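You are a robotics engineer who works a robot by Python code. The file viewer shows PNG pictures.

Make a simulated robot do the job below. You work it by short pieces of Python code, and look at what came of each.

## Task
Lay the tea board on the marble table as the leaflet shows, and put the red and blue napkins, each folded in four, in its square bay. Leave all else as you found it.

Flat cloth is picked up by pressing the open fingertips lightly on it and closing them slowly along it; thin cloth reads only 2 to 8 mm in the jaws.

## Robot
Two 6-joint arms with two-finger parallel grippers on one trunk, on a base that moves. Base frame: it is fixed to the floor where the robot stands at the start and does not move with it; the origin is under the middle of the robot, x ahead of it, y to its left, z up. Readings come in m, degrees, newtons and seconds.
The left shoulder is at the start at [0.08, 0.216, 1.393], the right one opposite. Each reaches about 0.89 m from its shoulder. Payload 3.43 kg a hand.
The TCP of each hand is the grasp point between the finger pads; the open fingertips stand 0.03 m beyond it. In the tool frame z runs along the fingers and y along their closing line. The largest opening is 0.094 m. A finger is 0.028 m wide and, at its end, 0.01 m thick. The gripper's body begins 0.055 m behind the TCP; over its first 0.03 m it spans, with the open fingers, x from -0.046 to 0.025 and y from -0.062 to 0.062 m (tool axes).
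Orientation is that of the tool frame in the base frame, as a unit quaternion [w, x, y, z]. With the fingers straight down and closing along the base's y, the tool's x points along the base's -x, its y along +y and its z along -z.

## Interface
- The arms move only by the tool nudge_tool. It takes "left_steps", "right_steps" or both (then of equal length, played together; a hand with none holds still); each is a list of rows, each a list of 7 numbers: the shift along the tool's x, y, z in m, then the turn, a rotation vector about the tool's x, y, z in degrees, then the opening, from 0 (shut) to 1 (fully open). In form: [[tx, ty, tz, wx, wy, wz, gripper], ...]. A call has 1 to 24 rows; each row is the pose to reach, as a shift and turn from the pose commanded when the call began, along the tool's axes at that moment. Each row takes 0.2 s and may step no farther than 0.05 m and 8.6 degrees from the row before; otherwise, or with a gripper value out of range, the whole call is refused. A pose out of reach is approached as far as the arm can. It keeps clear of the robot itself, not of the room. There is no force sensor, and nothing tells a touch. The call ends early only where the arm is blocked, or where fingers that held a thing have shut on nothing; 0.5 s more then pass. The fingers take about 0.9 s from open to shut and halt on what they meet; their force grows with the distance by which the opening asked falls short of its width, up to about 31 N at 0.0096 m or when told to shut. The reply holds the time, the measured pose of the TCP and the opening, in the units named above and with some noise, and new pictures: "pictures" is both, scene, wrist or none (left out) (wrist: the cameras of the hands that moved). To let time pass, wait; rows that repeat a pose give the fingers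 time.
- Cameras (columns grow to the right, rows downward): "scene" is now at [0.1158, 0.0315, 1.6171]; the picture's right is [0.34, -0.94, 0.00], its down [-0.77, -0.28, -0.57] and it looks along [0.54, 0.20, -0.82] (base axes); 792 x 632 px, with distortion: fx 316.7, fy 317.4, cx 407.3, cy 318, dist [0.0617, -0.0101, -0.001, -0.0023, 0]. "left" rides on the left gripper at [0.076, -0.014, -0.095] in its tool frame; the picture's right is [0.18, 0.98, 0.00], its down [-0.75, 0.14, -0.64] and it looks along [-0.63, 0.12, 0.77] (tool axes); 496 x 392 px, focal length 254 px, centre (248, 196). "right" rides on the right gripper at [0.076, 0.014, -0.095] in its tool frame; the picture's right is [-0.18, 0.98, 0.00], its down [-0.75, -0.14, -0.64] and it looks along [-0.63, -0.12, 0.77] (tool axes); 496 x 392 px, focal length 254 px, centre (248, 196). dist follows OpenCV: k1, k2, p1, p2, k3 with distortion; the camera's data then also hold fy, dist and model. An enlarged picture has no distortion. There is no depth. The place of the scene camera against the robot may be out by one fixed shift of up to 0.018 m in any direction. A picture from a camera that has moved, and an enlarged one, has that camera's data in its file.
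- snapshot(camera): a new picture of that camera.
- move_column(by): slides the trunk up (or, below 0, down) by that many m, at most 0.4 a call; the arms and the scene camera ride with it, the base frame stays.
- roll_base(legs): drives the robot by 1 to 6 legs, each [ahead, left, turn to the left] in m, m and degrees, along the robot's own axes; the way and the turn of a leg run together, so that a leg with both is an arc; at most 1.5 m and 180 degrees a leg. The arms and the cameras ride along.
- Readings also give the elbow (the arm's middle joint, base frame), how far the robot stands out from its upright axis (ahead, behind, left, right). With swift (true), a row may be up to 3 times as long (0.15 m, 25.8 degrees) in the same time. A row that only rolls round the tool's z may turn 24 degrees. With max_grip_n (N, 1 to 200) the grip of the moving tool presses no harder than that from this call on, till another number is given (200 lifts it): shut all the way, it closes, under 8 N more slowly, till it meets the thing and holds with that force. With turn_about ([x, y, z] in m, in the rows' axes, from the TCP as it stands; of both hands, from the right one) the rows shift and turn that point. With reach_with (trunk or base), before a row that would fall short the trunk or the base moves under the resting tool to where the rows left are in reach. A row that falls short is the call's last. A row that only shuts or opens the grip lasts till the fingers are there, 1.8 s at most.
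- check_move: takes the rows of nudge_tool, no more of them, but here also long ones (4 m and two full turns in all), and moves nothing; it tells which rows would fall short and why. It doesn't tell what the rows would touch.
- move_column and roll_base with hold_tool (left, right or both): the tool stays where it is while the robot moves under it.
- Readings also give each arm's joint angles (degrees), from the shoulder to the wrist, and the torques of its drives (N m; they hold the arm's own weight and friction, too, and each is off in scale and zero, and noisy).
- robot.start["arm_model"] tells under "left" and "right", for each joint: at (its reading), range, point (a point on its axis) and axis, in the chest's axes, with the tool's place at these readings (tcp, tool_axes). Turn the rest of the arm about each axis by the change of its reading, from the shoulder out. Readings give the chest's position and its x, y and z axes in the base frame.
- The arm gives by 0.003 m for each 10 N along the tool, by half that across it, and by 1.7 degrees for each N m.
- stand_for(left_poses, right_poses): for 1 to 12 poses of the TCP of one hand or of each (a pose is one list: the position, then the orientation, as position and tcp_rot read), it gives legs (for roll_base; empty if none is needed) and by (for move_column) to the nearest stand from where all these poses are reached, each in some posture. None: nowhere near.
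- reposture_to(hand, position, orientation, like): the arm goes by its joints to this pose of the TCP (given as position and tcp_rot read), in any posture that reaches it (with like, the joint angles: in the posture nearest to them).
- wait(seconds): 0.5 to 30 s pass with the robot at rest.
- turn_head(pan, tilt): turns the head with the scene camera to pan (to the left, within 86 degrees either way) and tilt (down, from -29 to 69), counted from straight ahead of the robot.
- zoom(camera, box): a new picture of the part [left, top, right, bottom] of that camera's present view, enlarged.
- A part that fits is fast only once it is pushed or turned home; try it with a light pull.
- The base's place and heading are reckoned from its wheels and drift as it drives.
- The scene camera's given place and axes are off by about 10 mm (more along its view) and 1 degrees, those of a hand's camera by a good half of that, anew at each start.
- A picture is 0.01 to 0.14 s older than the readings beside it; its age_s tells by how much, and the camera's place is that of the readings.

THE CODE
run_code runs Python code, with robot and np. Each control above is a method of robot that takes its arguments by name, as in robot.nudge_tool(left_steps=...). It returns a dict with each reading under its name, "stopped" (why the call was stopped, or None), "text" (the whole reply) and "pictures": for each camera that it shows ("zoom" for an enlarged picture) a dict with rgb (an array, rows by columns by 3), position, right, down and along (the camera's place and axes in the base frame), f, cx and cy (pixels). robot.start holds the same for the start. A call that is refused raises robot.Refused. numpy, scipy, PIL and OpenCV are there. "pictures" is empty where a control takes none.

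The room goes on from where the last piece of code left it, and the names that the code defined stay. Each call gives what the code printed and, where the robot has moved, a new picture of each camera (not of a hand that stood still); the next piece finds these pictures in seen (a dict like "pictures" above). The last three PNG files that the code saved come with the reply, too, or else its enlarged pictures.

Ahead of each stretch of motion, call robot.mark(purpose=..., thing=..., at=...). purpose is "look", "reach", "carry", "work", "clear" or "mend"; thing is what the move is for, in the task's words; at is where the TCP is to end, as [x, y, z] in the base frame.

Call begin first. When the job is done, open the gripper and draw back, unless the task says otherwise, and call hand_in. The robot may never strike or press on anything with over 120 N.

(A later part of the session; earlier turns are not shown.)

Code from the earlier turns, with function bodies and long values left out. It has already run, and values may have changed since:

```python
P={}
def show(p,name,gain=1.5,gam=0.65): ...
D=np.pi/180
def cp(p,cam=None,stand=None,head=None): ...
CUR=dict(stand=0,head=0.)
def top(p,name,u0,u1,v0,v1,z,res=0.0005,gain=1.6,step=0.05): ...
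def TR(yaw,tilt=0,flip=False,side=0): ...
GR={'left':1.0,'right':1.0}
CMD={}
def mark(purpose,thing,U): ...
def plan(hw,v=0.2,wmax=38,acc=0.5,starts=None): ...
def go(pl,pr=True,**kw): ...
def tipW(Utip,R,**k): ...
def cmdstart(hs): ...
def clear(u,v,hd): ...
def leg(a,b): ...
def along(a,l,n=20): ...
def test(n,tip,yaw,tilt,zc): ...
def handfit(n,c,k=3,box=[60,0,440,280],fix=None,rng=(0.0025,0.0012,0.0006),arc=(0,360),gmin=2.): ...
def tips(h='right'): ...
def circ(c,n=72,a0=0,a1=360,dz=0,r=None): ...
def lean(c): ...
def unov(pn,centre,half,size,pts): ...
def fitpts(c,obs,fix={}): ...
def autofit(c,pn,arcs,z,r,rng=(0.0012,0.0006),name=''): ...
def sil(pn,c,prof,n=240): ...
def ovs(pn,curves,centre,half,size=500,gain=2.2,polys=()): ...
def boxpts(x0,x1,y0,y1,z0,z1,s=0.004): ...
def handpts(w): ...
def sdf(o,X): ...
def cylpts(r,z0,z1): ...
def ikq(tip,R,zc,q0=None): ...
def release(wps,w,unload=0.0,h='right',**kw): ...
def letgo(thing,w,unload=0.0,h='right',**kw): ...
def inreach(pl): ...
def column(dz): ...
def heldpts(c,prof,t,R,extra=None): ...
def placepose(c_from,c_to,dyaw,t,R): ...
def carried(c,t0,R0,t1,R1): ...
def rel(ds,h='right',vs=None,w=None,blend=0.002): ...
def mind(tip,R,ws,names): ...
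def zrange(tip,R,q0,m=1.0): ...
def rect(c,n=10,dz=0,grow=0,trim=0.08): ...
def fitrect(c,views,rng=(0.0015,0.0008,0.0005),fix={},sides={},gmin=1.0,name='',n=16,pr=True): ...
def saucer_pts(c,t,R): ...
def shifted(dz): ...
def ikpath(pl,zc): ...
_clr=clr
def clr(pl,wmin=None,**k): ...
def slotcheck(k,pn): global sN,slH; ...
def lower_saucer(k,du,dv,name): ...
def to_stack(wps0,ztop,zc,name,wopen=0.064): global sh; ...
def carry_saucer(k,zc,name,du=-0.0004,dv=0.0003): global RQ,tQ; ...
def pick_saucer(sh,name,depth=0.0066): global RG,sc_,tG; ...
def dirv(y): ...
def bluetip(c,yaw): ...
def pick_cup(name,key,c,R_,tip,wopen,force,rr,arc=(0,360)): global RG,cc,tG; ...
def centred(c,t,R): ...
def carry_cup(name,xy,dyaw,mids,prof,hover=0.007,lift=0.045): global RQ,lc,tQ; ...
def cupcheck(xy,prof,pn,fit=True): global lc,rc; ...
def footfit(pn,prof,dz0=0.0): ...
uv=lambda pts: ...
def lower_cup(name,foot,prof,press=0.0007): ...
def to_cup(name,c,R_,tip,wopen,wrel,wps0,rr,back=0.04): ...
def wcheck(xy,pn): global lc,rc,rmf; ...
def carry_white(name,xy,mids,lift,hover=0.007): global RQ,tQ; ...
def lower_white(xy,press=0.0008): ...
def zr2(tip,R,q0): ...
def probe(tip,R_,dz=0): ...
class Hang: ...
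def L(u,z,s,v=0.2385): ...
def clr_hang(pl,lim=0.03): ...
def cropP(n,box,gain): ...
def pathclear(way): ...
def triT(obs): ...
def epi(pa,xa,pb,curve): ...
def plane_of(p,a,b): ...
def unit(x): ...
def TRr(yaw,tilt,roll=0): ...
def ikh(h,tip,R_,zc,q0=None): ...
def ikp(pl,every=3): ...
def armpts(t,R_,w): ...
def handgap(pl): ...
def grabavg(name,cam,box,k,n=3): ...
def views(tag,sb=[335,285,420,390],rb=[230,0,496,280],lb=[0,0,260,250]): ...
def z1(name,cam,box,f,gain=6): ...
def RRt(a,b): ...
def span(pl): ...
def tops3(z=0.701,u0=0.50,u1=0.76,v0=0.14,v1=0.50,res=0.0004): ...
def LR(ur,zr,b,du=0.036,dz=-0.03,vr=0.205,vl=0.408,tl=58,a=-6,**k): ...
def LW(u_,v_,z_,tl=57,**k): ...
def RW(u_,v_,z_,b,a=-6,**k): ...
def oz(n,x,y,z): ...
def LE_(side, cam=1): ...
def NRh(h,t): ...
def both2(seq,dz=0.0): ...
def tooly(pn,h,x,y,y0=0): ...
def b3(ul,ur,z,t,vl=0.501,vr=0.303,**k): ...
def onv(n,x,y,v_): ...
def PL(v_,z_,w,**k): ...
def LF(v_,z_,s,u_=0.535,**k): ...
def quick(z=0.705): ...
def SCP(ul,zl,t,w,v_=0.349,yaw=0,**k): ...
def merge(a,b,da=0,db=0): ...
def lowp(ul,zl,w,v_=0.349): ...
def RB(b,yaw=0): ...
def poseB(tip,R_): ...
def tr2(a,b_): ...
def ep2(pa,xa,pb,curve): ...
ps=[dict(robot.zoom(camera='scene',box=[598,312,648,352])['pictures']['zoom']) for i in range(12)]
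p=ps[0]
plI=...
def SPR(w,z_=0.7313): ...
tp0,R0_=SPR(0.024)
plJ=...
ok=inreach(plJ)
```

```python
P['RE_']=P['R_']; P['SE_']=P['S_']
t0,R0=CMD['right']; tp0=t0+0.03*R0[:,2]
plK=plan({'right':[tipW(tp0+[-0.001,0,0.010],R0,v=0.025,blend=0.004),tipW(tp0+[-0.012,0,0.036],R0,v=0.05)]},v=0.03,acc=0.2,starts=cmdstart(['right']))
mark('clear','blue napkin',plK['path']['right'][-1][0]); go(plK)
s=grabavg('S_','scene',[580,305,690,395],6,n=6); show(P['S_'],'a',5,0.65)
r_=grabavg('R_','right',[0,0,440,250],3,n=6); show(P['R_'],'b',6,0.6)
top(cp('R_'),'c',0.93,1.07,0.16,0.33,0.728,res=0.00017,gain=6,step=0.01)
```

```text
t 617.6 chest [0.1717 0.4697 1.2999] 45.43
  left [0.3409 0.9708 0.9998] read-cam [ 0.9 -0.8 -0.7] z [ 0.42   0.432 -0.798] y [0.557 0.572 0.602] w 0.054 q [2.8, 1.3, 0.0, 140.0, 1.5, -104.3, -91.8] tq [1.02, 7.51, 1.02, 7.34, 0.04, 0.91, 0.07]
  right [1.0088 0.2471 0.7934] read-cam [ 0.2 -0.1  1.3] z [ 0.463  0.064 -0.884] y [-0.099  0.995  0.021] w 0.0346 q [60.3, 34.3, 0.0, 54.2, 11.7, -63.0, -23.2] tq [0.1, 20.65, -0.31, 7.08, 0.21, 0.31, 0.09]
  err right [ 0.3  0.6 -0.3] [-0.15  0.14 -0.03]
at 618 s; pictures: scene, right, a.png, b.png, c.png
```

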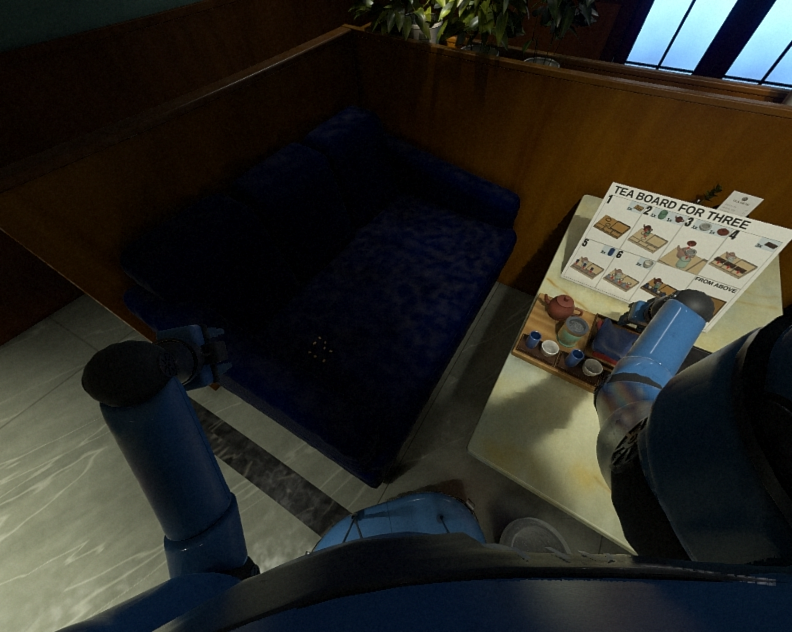

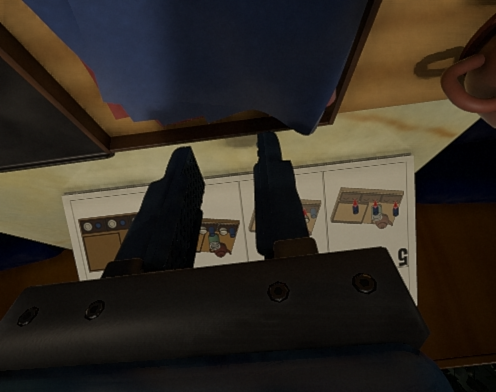

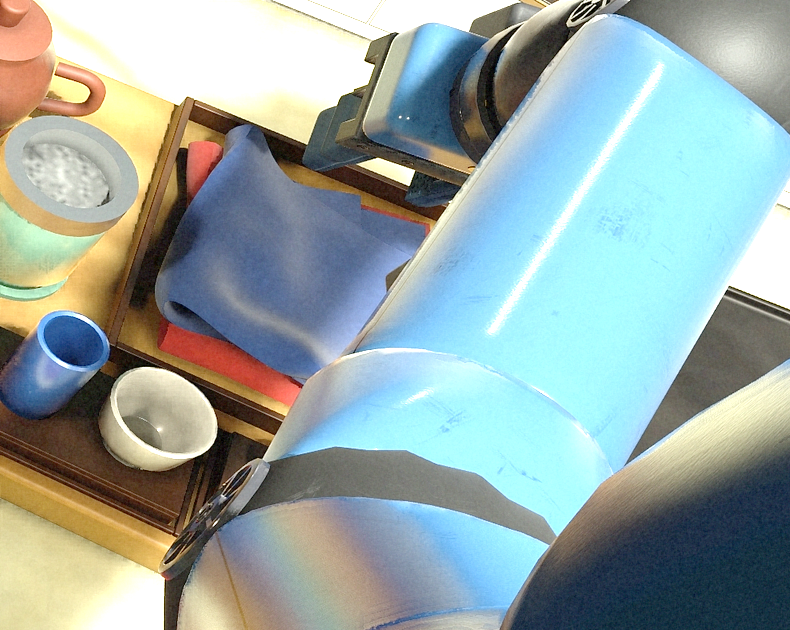

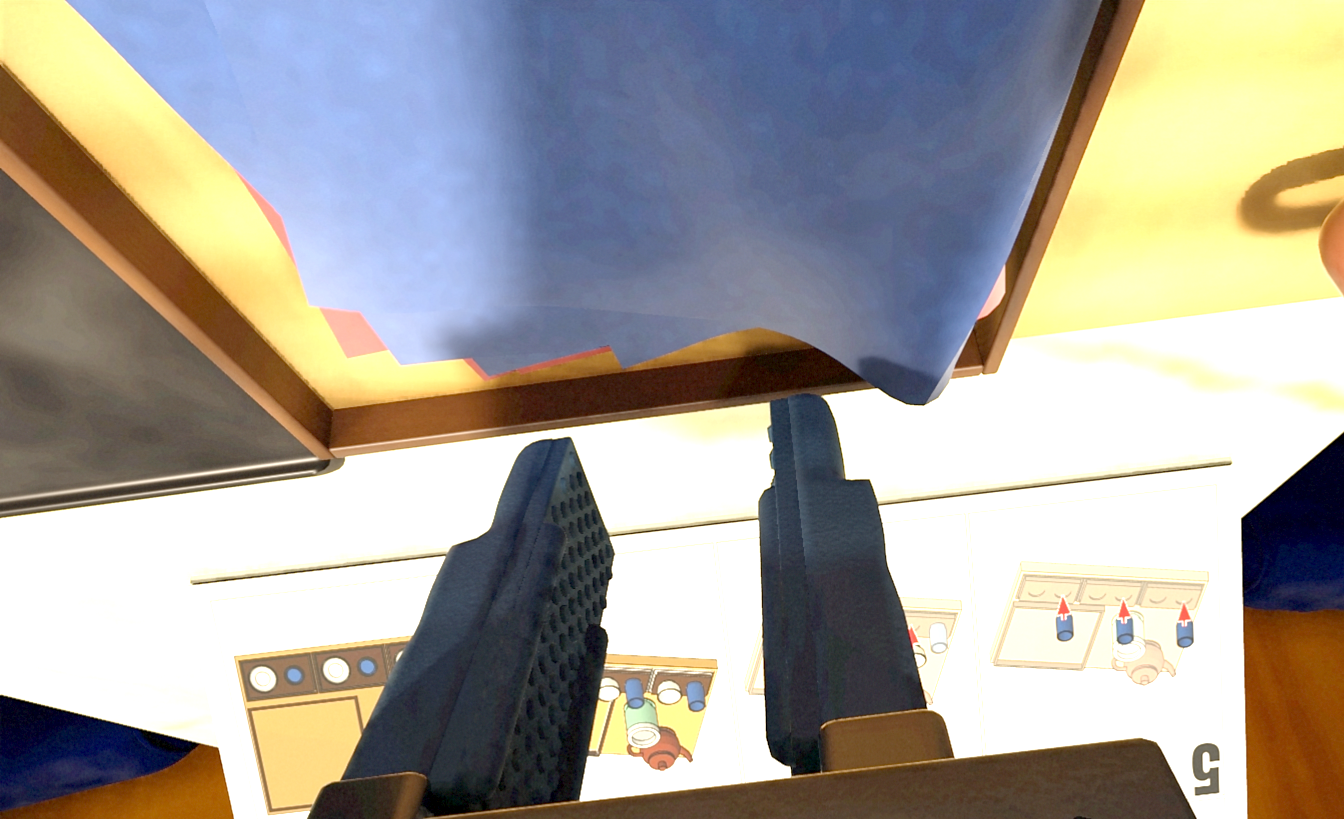

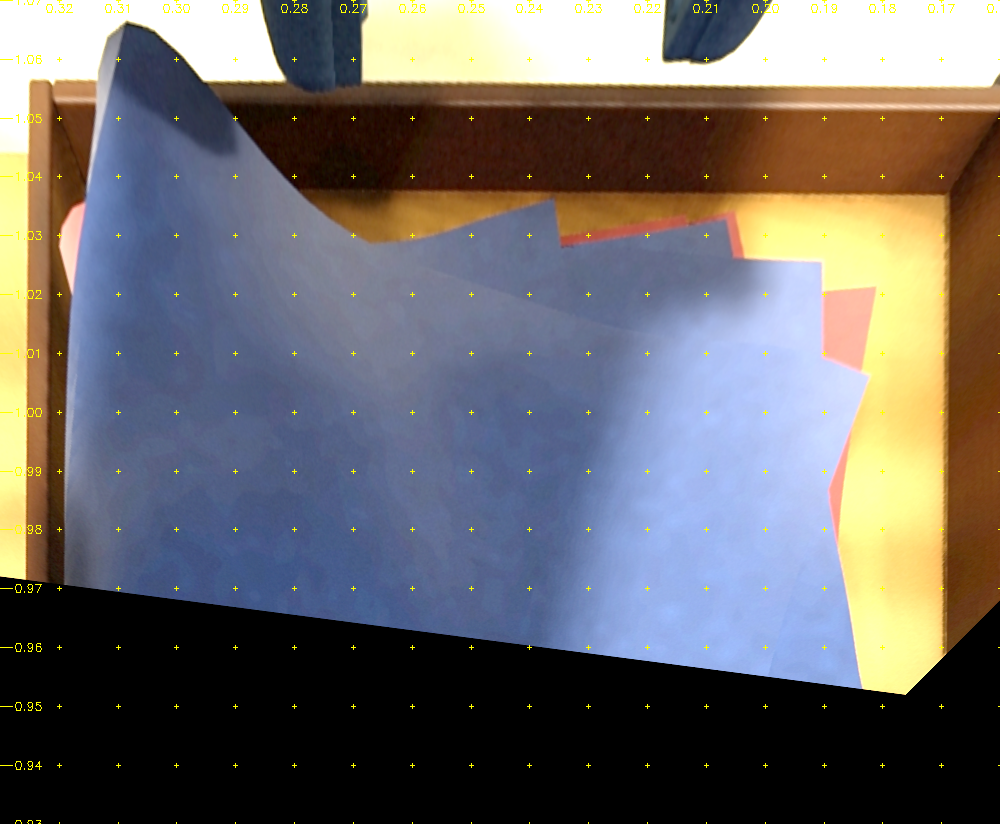

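```python
P['RG_']=P['R_']; P['SG_']=P['S_']
print('a',triT([('R_',622,367),('S_',362,194)]))
def SPR2(k,dz=0.0,b=29.5):
    """k 0..1: the right fingertip draws right, the left one stays"""
    d=0.0335+0.022*k; yw=24-14*k; left=np.array([1.0126,0.2745+0.004*k])
    ey=np.array([-np.sin(yw*D),np.cos(yw*D)]); ex=np.array([np.cos(yw*D),np.sin(yw*D)])
    zr,zl=0.7307,0.7338
    R_=TR(yw,b,side=np.degrees(np.arcsin((zl-zr)/d/np.cos(b*D))))
    tp=np.r_[left-ey*d/2+0.011*ex,(zr+zl)/2+dz]
    return tp,R_,d-0.007
for k in (0,0.5,1):
    tp_,R_,w=SPR2(k); print(k,tp_.round(4),round(w,4),[(tp_+R_@np.array([0.0125,s*(w/2+0.003),0])).round(4).tolist() for s in (-1,1)])
tp0,R0_,w0=SPR2(0)
plL2=plan({'right':[tipW(tp0+[-0.002,0,0.014],R0_,w=w0,v=0.04,blend=0.004),tipW(tp0,R0_,w=w0,v=0.018)]},v=0.03,wmax=25,acc=0.2,starts=cmdstart(['right']))
plL2['path']['right'].append(plL2['path']['right'][-1])
for k in (0.167,0.333,0.5):
    tp_,R_,w=SPR2(k); plL2['path']['right'].append((tp_-0.03*R_[:,2],R_,w))
ok=inreach(plL2); ikp(plL2); _clr(plL2,lim=0.03)
_clr([(tp_-0.03*R_[:,2],R_,w) for tp_,R_,w in (SPR2(k) for k in (0.5,0.75,1))],lim=0.03)
```

```text
a (array([1.0525, 0.2324, 0.7156]), [0.0012, 0.0012])
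0 [1.0295 0.2637 0.7323] 0.0265 [[1.0269, 0.2448, 0.7246], [1.0122, 0.2737, 0.7276]]
0.5 [1.0296 0.2584 0.7323] 0.0375 [[1.0264, 0.2348, 0.7246], [1.0121, 0.2757, 0.7276]]
1 [1.0283 0.2531 0.7323] 0.0485 [[1.0231, 0.2246, 0.7246], [1.012, 0.2778, 0.7276]]
  right 13 rows; worst e 0.0021 max step [1, 4, 0, 8, 4, 3, 8] min|J6| 50.0 end [63, 43, 0, 31, 25, -54, -47] J7 -61.0 -23.2 J5 11.7 32.0
  clear: [('bayF', 'fm', -0.2, 11.0), ('board', 'fm', 2.3, 9.0), ('board', 'fp', 5.7, 9.0), ('bayF', 'fp', 11.9, 13.0), ('B3', 'cam', 20.3, 13.0), ('table', 'fm', 24.6, 9.0), ('table', 'fp', 28.0, 9.0), ('bayL', 'fp', 29.3, 11.0)]
  clear: [('bayF', 'fm', 0.5, 0.0), ('board', 'fm', 2.5, 0.0), ('board', 'fp', 5.8, 0.0), ('bayF', 'fp', 11.8, 2.0), ('B3', 'cam', 13.5, 2.0), ('table', 'fm', 24.8, 0.0), ('table', 'fp', 28.1, 0.0), ('bayL', 'fp', 29.4, 0.0)]
at 618 s; pictures: scene
```

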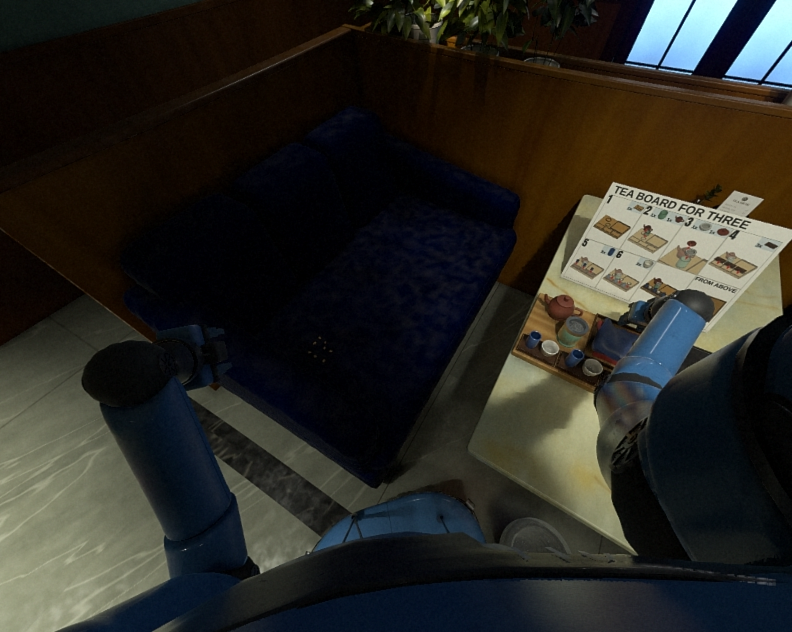

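```python
def SPR2(k,dz=0.0,b=31):
    d=0.0335+0.022*k; yw=20-8*k; left=np.array([1.0140,0.2760+0.004*k])
    ey=np.array([-np.sin(yw*D),np.cos(yw*D)]); ex=np.array([np.cos(yw*D),np.sin(yw*D)])
    zr,zl=0.7310,0.7344
    R_=TR(yw,b,side=np.degrees(np.arcsin((zl-zr)/d/np.cos(b*D))))
    tp=np.r_[left-ey*d/2+0.011*ex,(zr+zl)/2+dz]
    return tp,R_,d-0.007
for k in (0,0.5,1):
    tp_,R_,w=SPR2(k); print(k,tp_.round(4),round(w,4),[(tp_+R_@np.array([0.0125,s*(w/2+0.003),0])).round(4).tolist() for s in (-1,1)])
tp0,R0_,w0=SPR2(0)
plL2=plan({'right':[tipW(tp0+[-0.002,0,0.014],R0_,w=w0,v=0.04,blend=0.004),tipW(tp0,R0_,w=w0,v=0.018)]},v=0.03,wmax=25,acc=0.2,starts=cmdstart(['right']))
ok=inreach(plL2); ikp(plL2); _clr(plL2,lim=0.03)
_clr([(tp_-0.03*R_[:,2],R_,w) for tp_,R_,w in (SPR2(k) for k in (0.5,0.75,1))],lim=0.03)
assert ok
mark('work','blue napkin',plL2['path']['right'][-1][0]); go(plL2)
s=grabavg('S_','scene',[580,305,690,395],6,n=3); show(P['S_'],'a',5,0.65)
r_=grabavg('R_','right',[60,60,360,220],4,n=6); show(P['R_'],'b',8,0.6)
top(cp('R_'),'c',0.97,1.07,0.16,0.33,0.727,res=0.00017,gain=8,step=0.01)
```

```text
0 [1.0301 0.264  0.7327] 0.0265 [[1.0264, 0.2455, 0.7246], [1.0135, 0.2752, 0.7279]]
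0.5 [1.0307 0.2596 0.7327] 0.0375 [[1.0273, 0.2361, 0.7246], [1.0135, 0.2772, 0.7279]]
1 [1.0305 0.2551 0.7327] 0.0485 [[1.0267, 0.2265, 0.7246], [1.0134, 0.2793, 0.7279]]
  right 9 rows; worst e 0.0 max step [1, 3, 0, 6, 4, 2, 7] min|J6| 53.0 end [64, 47, 0, 23, 31, -53, -55] J7 -55.0 -23.2 J5 11.7 31.0
  clear: [('bayF', 'fm', 0.5, 9.0), ('board', 'fm', 2.2, 9.0), ('board', 'fp', 6.0, 9.0), ('bayF', 'fp', 11.6, 9.0), ('B3', 'cam', 24.1, 9.0), ('table', 'fm', 24.5, 9.0), ('table', 'fp', 28.3, 9.0), ('W3', 'cam', 29.4, 9.0), ('bayL', 'fp', 29.5, 9.0)]
  clear: [('bayF', 'fm', -0.2, 0.0), ('board', 'fm', 2.4, 0.0), ('board', 'fp', 6.1, 0.0), ('bayF', 'fp', 11.5, 2.0), ('B3', 'cam', 12.5, 2.0), ('table', 'fm', 24.7, 0.0), ('bayL', 'fp', 27.9, 2.0), ('table', 'fp', 28.4, 0.0), ('W3', 'cam', 29.9, 0.0)]
t 620.1 chest [0.1711 0.4696 1.2999] 45.43
  left [0.3406 0.9706 0.9997] read-cam [ 0.8 -0.7 -0.7] z [ 0.42   0.432 -0.798] y [0.556 0.572 0.602] w 0.054 q [2.8, 1.3, 0.0, 139.9, 1.5, -104.2, -91.8] tq [1.03, 8.15, 0.73, 7.25, 0.01, 0.86, 0.09]
  right [1.0174 0.2554 0.7595] read-cam [ 0.1 -0.1  1.4] z [ 0.437  0.287 -0.853] y [-0.399  0.911  0.102] w 0.0263 q [63.5, 46.8, 0.0, 23.2, 30.6, -53.3, -55.1] tq [-0.77, 20.54, -0.37, 5.34, 0.26, -0.05, 0.09]
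  err right [ 0.5 -0.1  1.3] [-0.03  0.18  0.16]
at 620 s; pictures: scene, right, a.png, b.png, c.png
```

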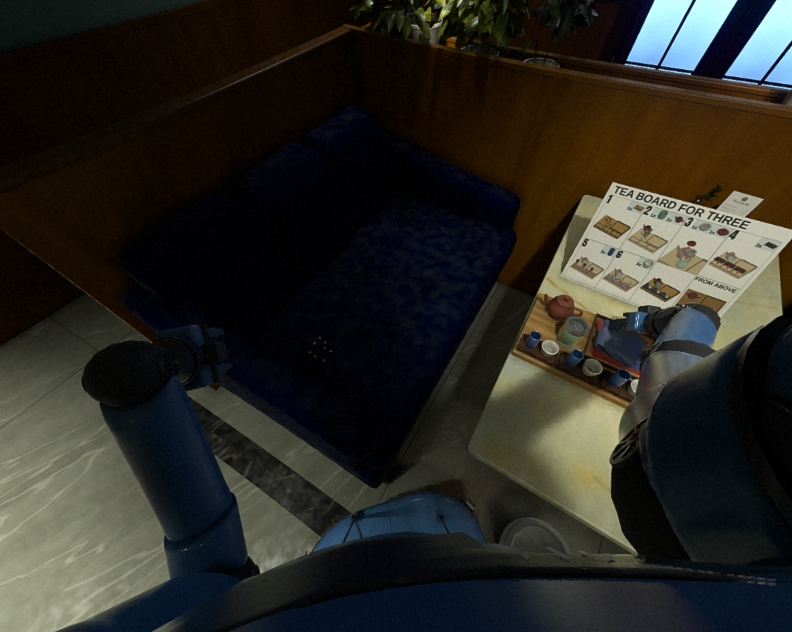

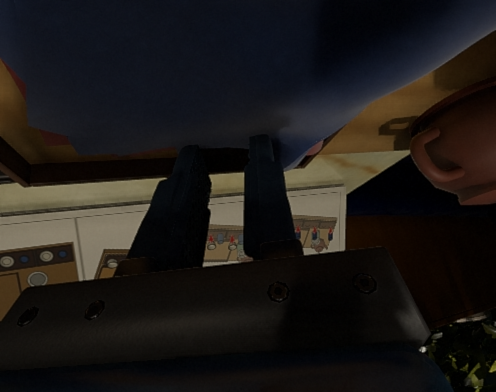

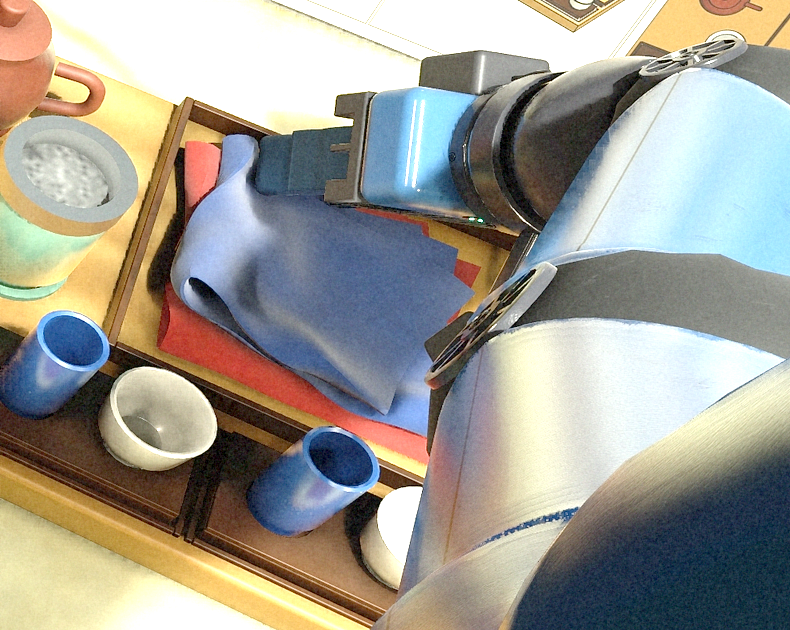

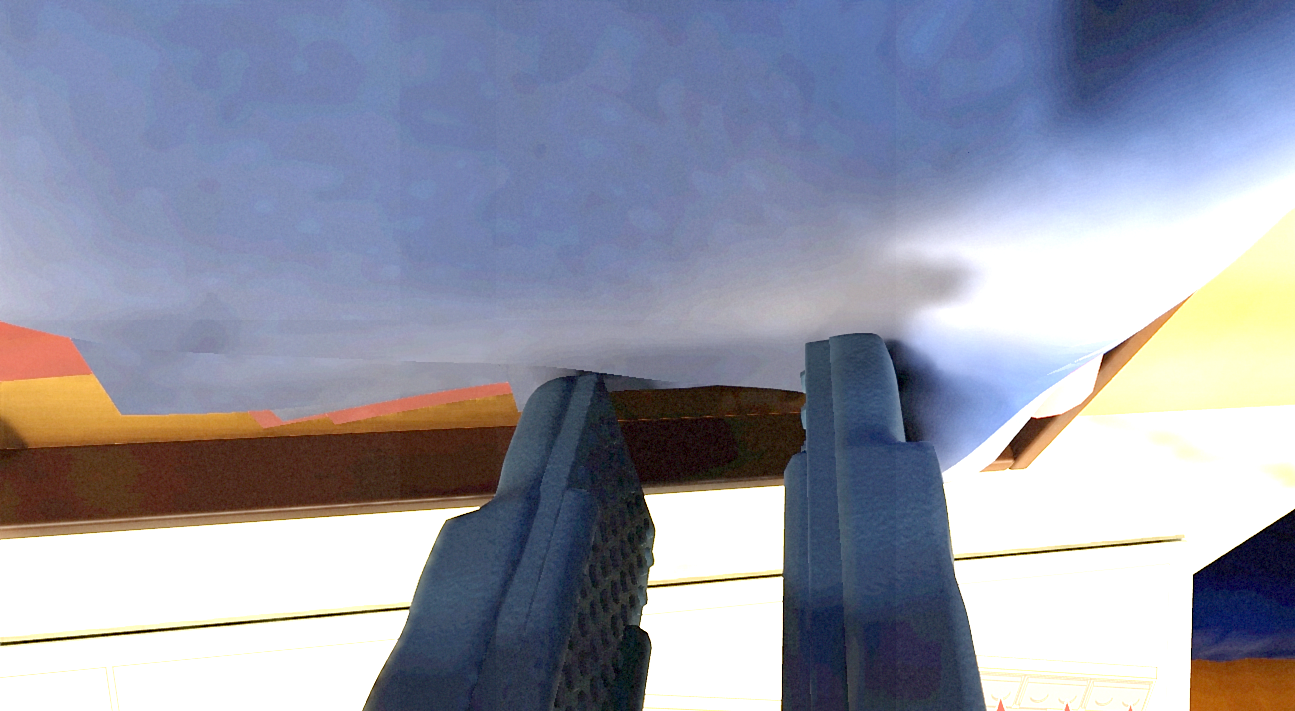

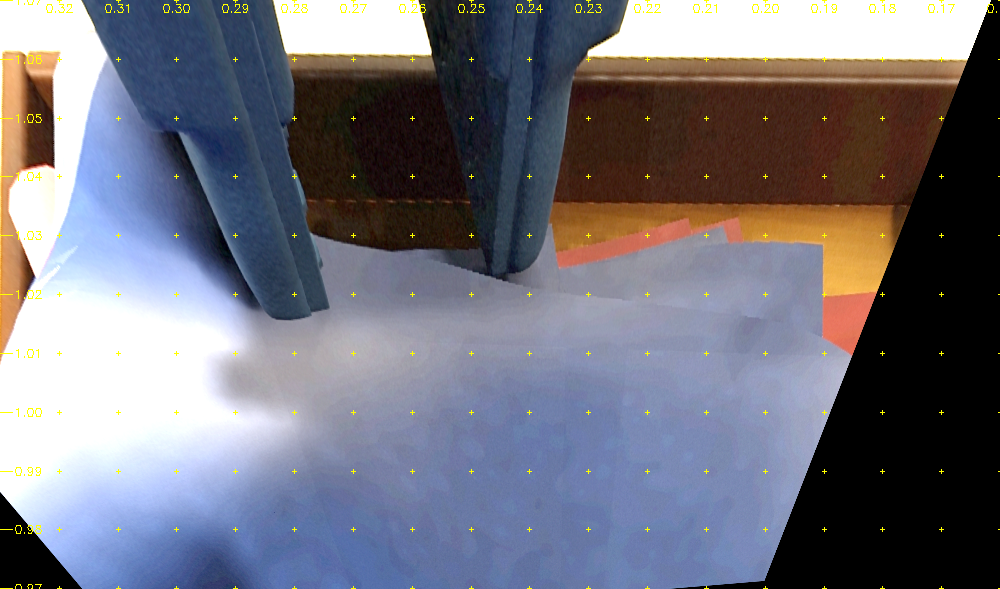

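```python
P['RH_']=P['R_']
def draw(ks):
    pl=dict(start={'right':(*CMD['right'],GR['right']*0.094)},path={'right':[(tp_-0.03*R_[:,2],R_,w) for tp_,R_,w in (SPR2(k) for k in ks)]})
    assert inreach(pl); mark('work','blue napkin',pl['path']['right'][-1][0]); go(pl)
draw((0.167,0.333,0.5))
s=grabavg('S_','scene',[580,305,690,395],6,n=3); show(P['S_'],'a',5,0.65)
r_=grabavg('R_','right',[0,60,360,220],4,n=6); show(P['R_'],'b',8,0.6)
top(cp('R_'),'c',0.97,1.07,0.16,0.33,0.727,res=0.00017,gain=8,step=0.01)
```

```text
t 621.2 chest [0.1712 0.4697 1.2999] 45.43
  left [0.3406 0.9708 0.9998] read-cam [ 0.9 -0.7 -0.7] z [ 0.42   0.432 -0.798] y [0.556 0.572 0.603] w 0.054 q [2.8, 1.3, 0.0, 140.0, 1.5, -104.2, -91.8] tq [1.01, 7.88, 0.81, 7.62, 0.05, 0.98, 0.05]
  right [1.0166 0.2531 0.7597] read-cam [ 0.3 -0.   1.2] z [ 0.472  0.232 -0.851] y [-0.323  0.943  0.078] w 0.0371 q [62.9, 41.6, 0.0, 33.3, 26.6, -54.0, -47.0] tq [-0.12, 19.82, -0.3, 5.9, 0.21, 0.19, 0.06]
  err right [-0.   0.2  1.4] [ 0.19 -0.27  0.25]
at 621 s; pictures: scene, right, a.png, b.png, c.png
```

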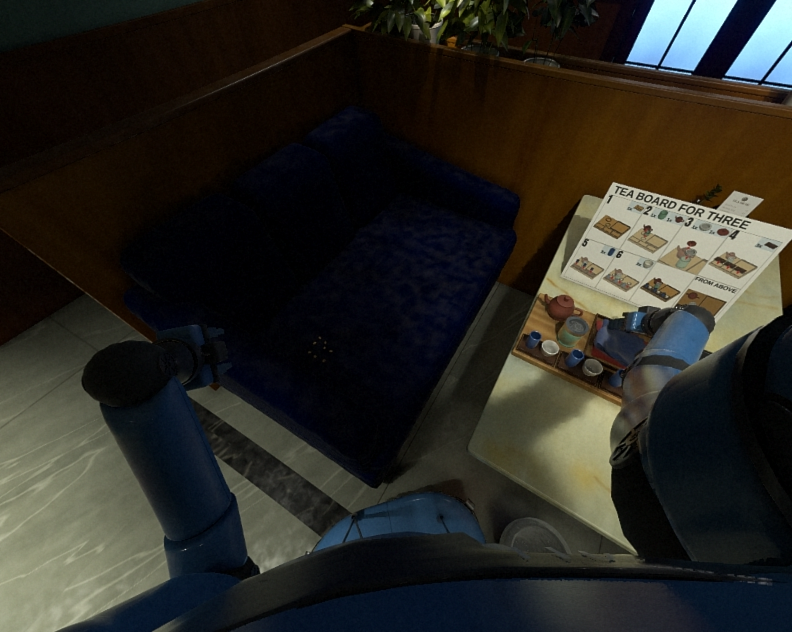

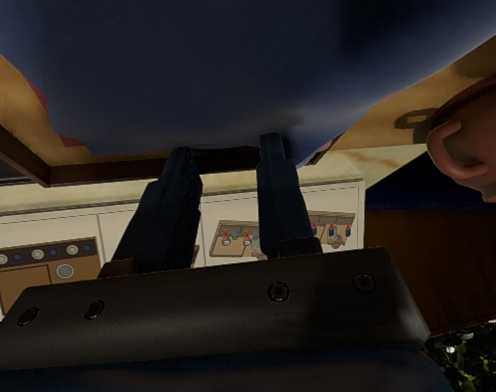

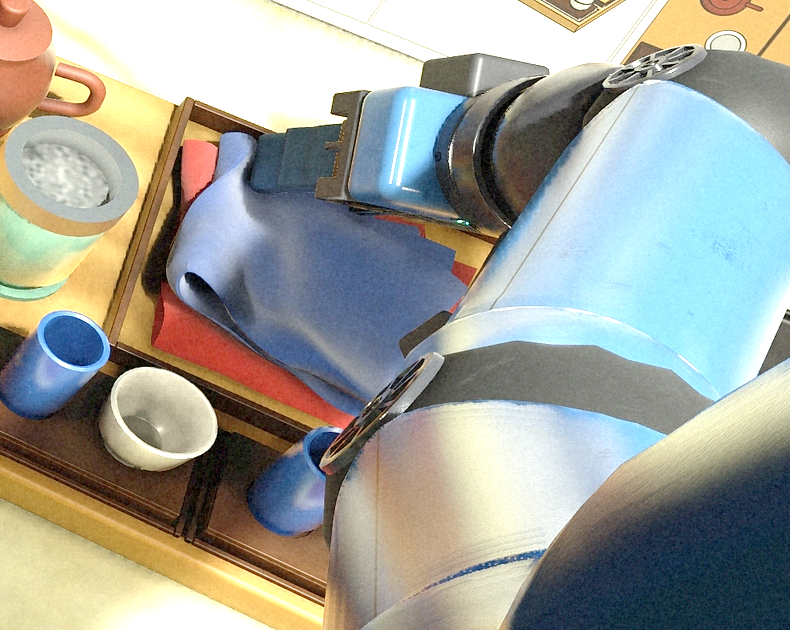

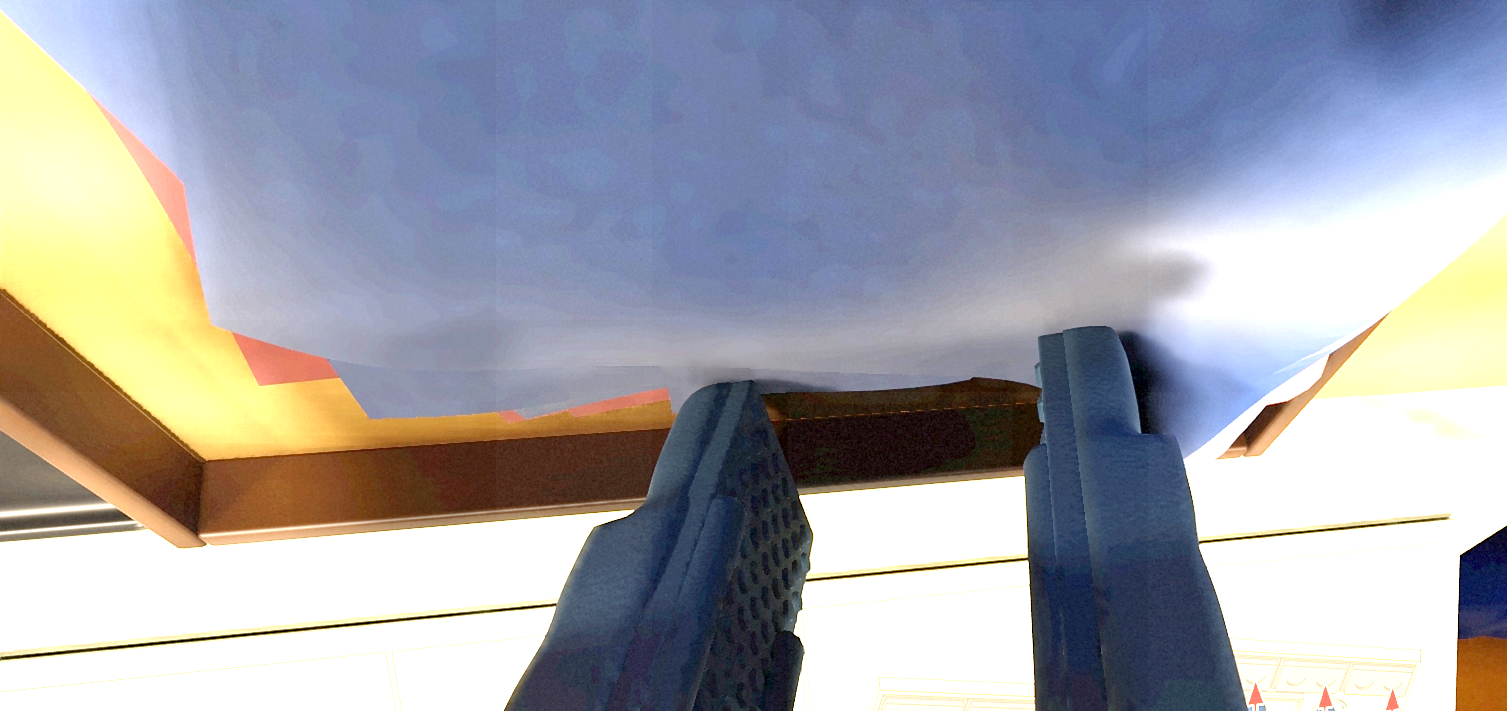

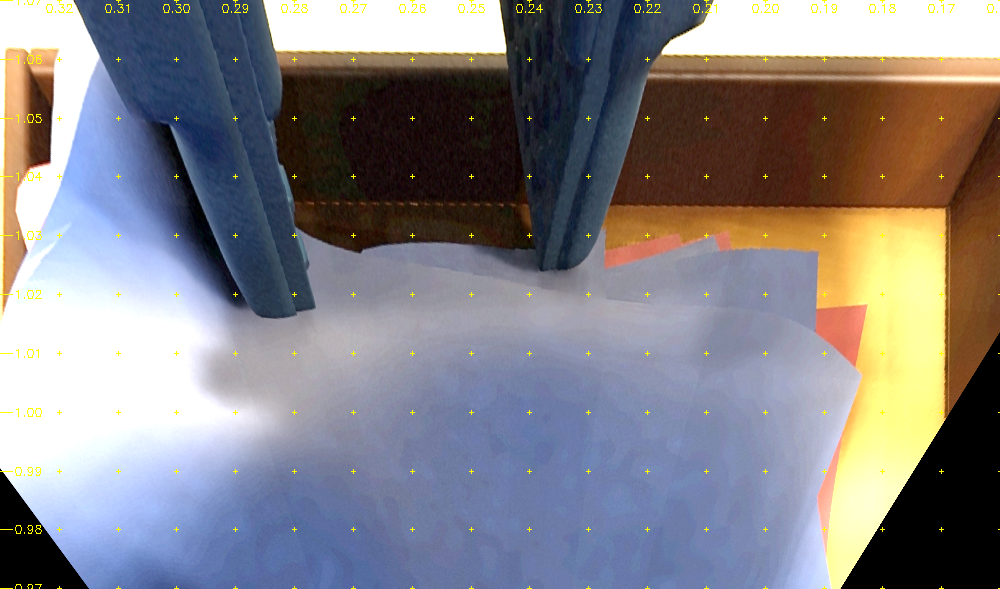

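```python
def SPR3(k,b=31,yw=16):
    d=0.0445+0.018*k; left=np.array([1.0140-0.0048*k,0.2780-0.002*k])
    ey=np.array([-np.sin(yw*D),np.cos(yw*D)]); ex=np.array([np.cos(yw*D),np.sin(yw*D)])
    zr,zl=0.7310,0.7344
    R_=TR(yw,b,side=np.degrees(np.arcsin((zl-zr)/d/np.cos(b*D))))
    return np.r_[left-ey*d/2+0.011*ex,(zr+zl)/2],R_,d-0.007
pl=dict(start={'right':(*CMD['right'],GR['right']*0.094)},path={'right':[(tp_-0.03*R_[:,2],R_,w) for tp_,R_,w in (SPR3(k) for k in (0.2,0.4,0.6,0.8,1.0))]})
_clr(pl,lim=0.03); assert inreach(pl); mark('work','blue napkin',pl['path']['right'][-1][0]); go(pl)
s=grabavg('S_','scene',[580,305,690,395],6,n=3); show(P['S_'],'a',5,0.65)
r_=grabavg('R_','right',[0,60,360,220],4,n=6); show(P['R_'],'b',8,0.6)
top(cp('R_'),'c',0.97,1.07,0.16,0.33,0.727,res=0.00017,gain=8,step=0.01)
```

```text
clear: [('bayF', 'fm', -0.2, 3.5), ('board', 'fm', 2.4, 0.0), ('board', 'fp', 6.1, 0.0), ('bayF', 'fp', 11.5, 0.0), ('B3', 'cam', 16.5, 0.75), ('table', 'fm', 24.7, 0.0), ('W3', 'cam', 26.2, 5.0), ('table', 'fp', 28.4, 0.0), ('bayL', 'fp', 28.6, 0.0)]
t 622.7 chest [0.1712 0.4698 1.2999] 45.43
  left [0.3405 0.9709 0.9997] read-cam [ 1.  -0.8 -0.7] z [ 0.42   0.432 -0.798] y [0.556 0.572 0.602] w 0.054 q [2.8, 1.3, 0.0, 140.0, 1.5, -104.2, -91.8] tq [1.1, 7.67, 0.92, 7.38, 0.03, 0.9, 0.06]
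  right [1.0144 0.2439 0.7594] read-cam [ 0.2 -0.   1.2] z [ 0.475  0.206 -0.856] y [-0.311  0.949  0.055] w 0.0551 q [63.4, 40.8, 0.0, 34.9, 24.9, -54.1, -46.1] tq [0.55, 19.63, -0.34, 5.38, 0.03, 0.1, 0.05]
  err right [0.3 1.  1.1] [0.04 0.06 0.28]
at 623 s; pictures: scene, right, a.png, b.png, c.png
```

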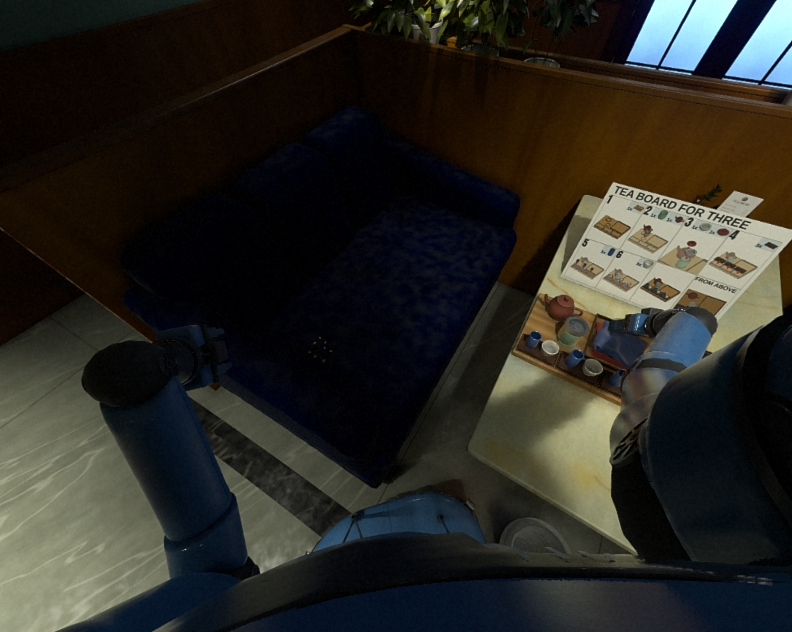

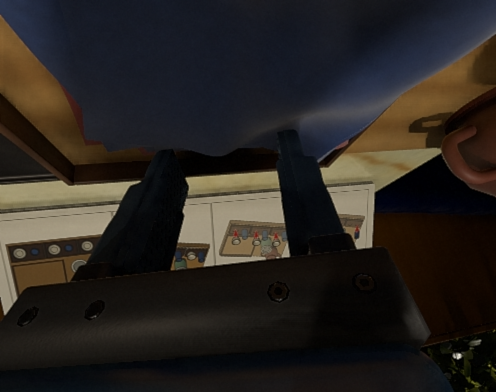

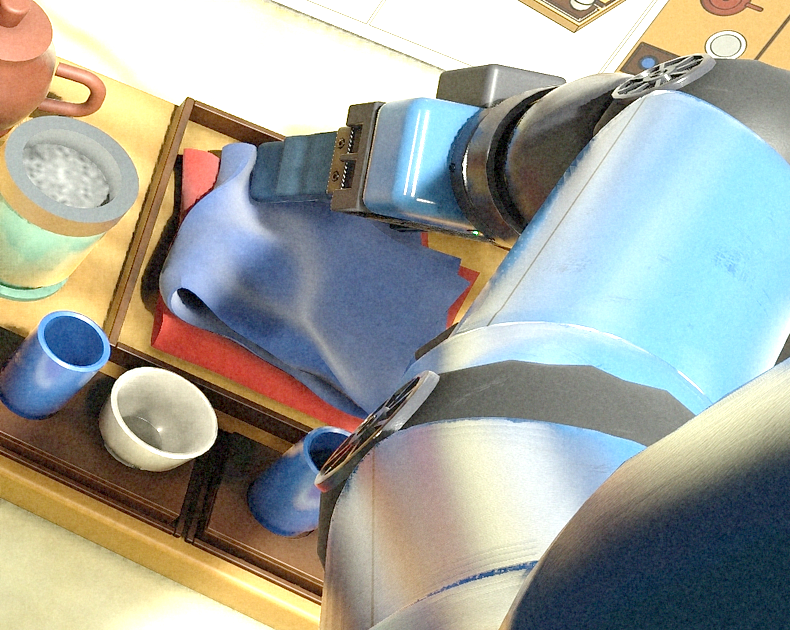

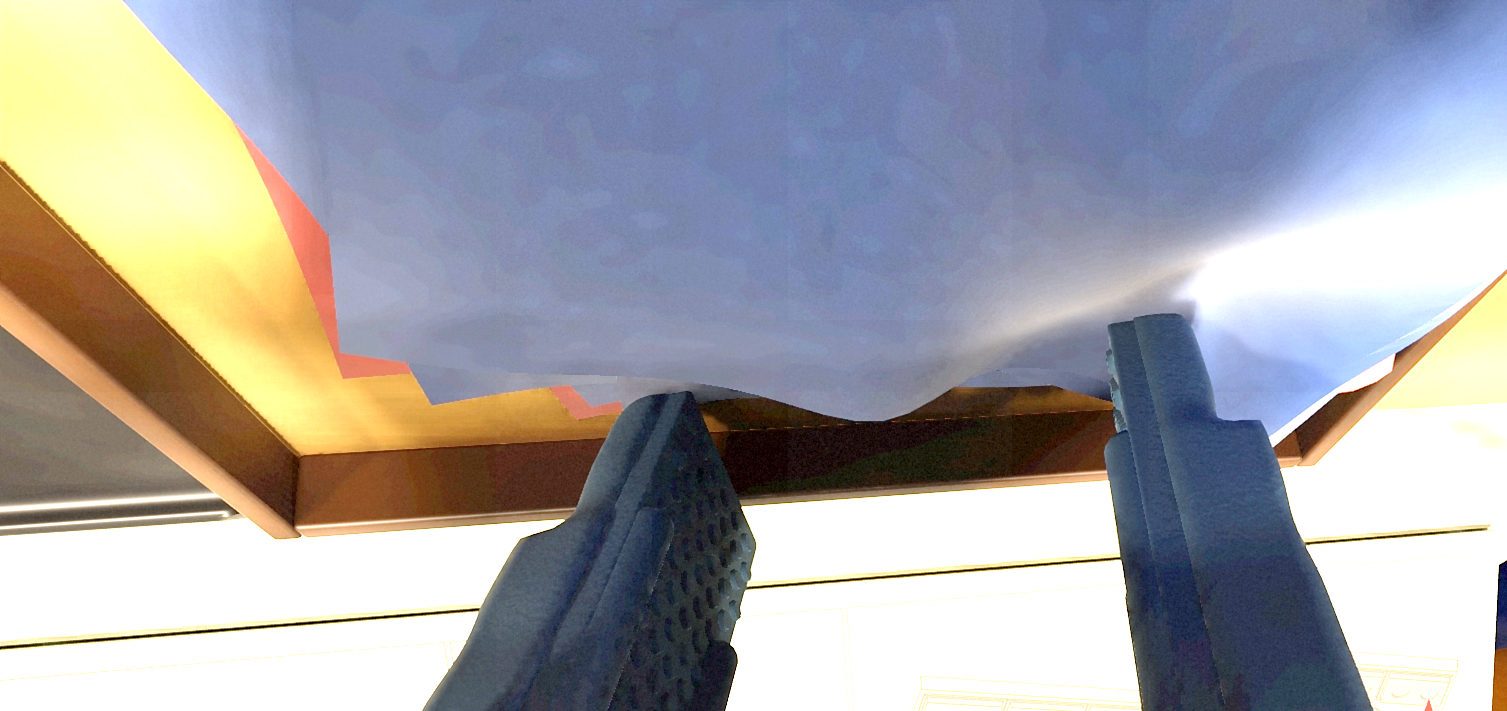

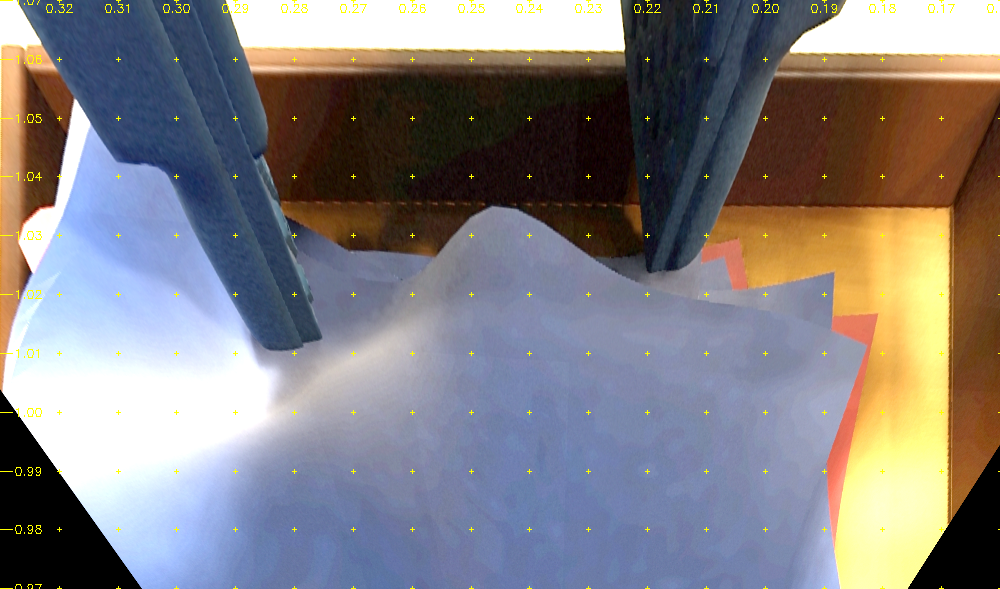

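```python
t0,R0=CMD['right']; tp0=t0+0.03*R0[:,2]; w=GR['right']*0.094
pl=dict(start={'right':(t0,R0,w)},path={'right':[(t0+[0,-0.003,0],R0,w),(t0+[0,-0.0065,0],R0,w)]})
mark('work','blue napkin',pl['path']['right'][-1][0]); go(pl,pr=False)
t0,R0=CMD['right']; tp0=t0+0.03*R0[:,2]
plK=plan({'right':[tipW(tp0+[0,0,0.011],R0,v=0.025,blend=0.004),tipW(tp0+[-0.012,0,0.045],TR(14,28),v=0.05)]},v=0.03,acc=0.2,starts=cmdstart(['right']))
assert inreach(plK); _clr(plK,lim=0.03)
mark('clear','blue napkin',plK['path']['right'][-1][0]); go(plK)
s=grabavg('S_','scene',[580,305,690,395],6,n=6); show(P['S_'],'a',5,0.65)
r_=grabavg('R_','right',[0,0,440,250],3,n=6); show(P['R_'],'b',6,0.6)
top(cp('R_'),'c',0.91,1.07,0.15,0.33,0.728,res=0.00018,gain=6,step=0.01)
```

```text
clear: [('bayF', 'fm', -0.2, 0.0), ('board', 'fm', 2.6, 0.0), ('board', 'fp', 6.2, 0.0), ('bayF', 'fp', 15.6, 0.0), ('B3', 'cam', 20.9, 0.0), ('table', 'fm', 24.9, 0.0), ('W3', 'cam', 25.0, 0.0), ('bayR', 'fm', 28.4, 0.0), ('table', 'fp', 28.5, 0.0)]
t 625.7 chest [0.1718 0.4695 1.2999] 45.43
  left [0.3411 0.9706 0.9998] read-cam [ 1.  -0.8 -0.7] z [ 0.419  0.432 -0.798] y [0.557 0.572 0.602] w 0.054 q [2.8, 1.3, 0.0, 140.0, 1.5, -104.3, -91.8] tq [1.23, 7.76, 0.77, 7.07, 0.08, 0.9, 0.09]
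  right [1.0027 0.2394 0.804 ] read-cam [ 0.3 -0.1  1.3] z [ 0.457  0.111 -0.883] y [-0.24   0.971 -0.002] w 0.0554 q [62.1, 33.9, 0.0, 56.7, 14.9, -66.7, -33.7] tq [0.2, 20.26, -0.4, 7.01, 0.38, 0.32, 0.03]
  err right [-0.   0.3 -0.2] [-0.1  -0.07 -0.1 ]
at 626 s; pictures: scene, right, a.png, b.png, c.png
```

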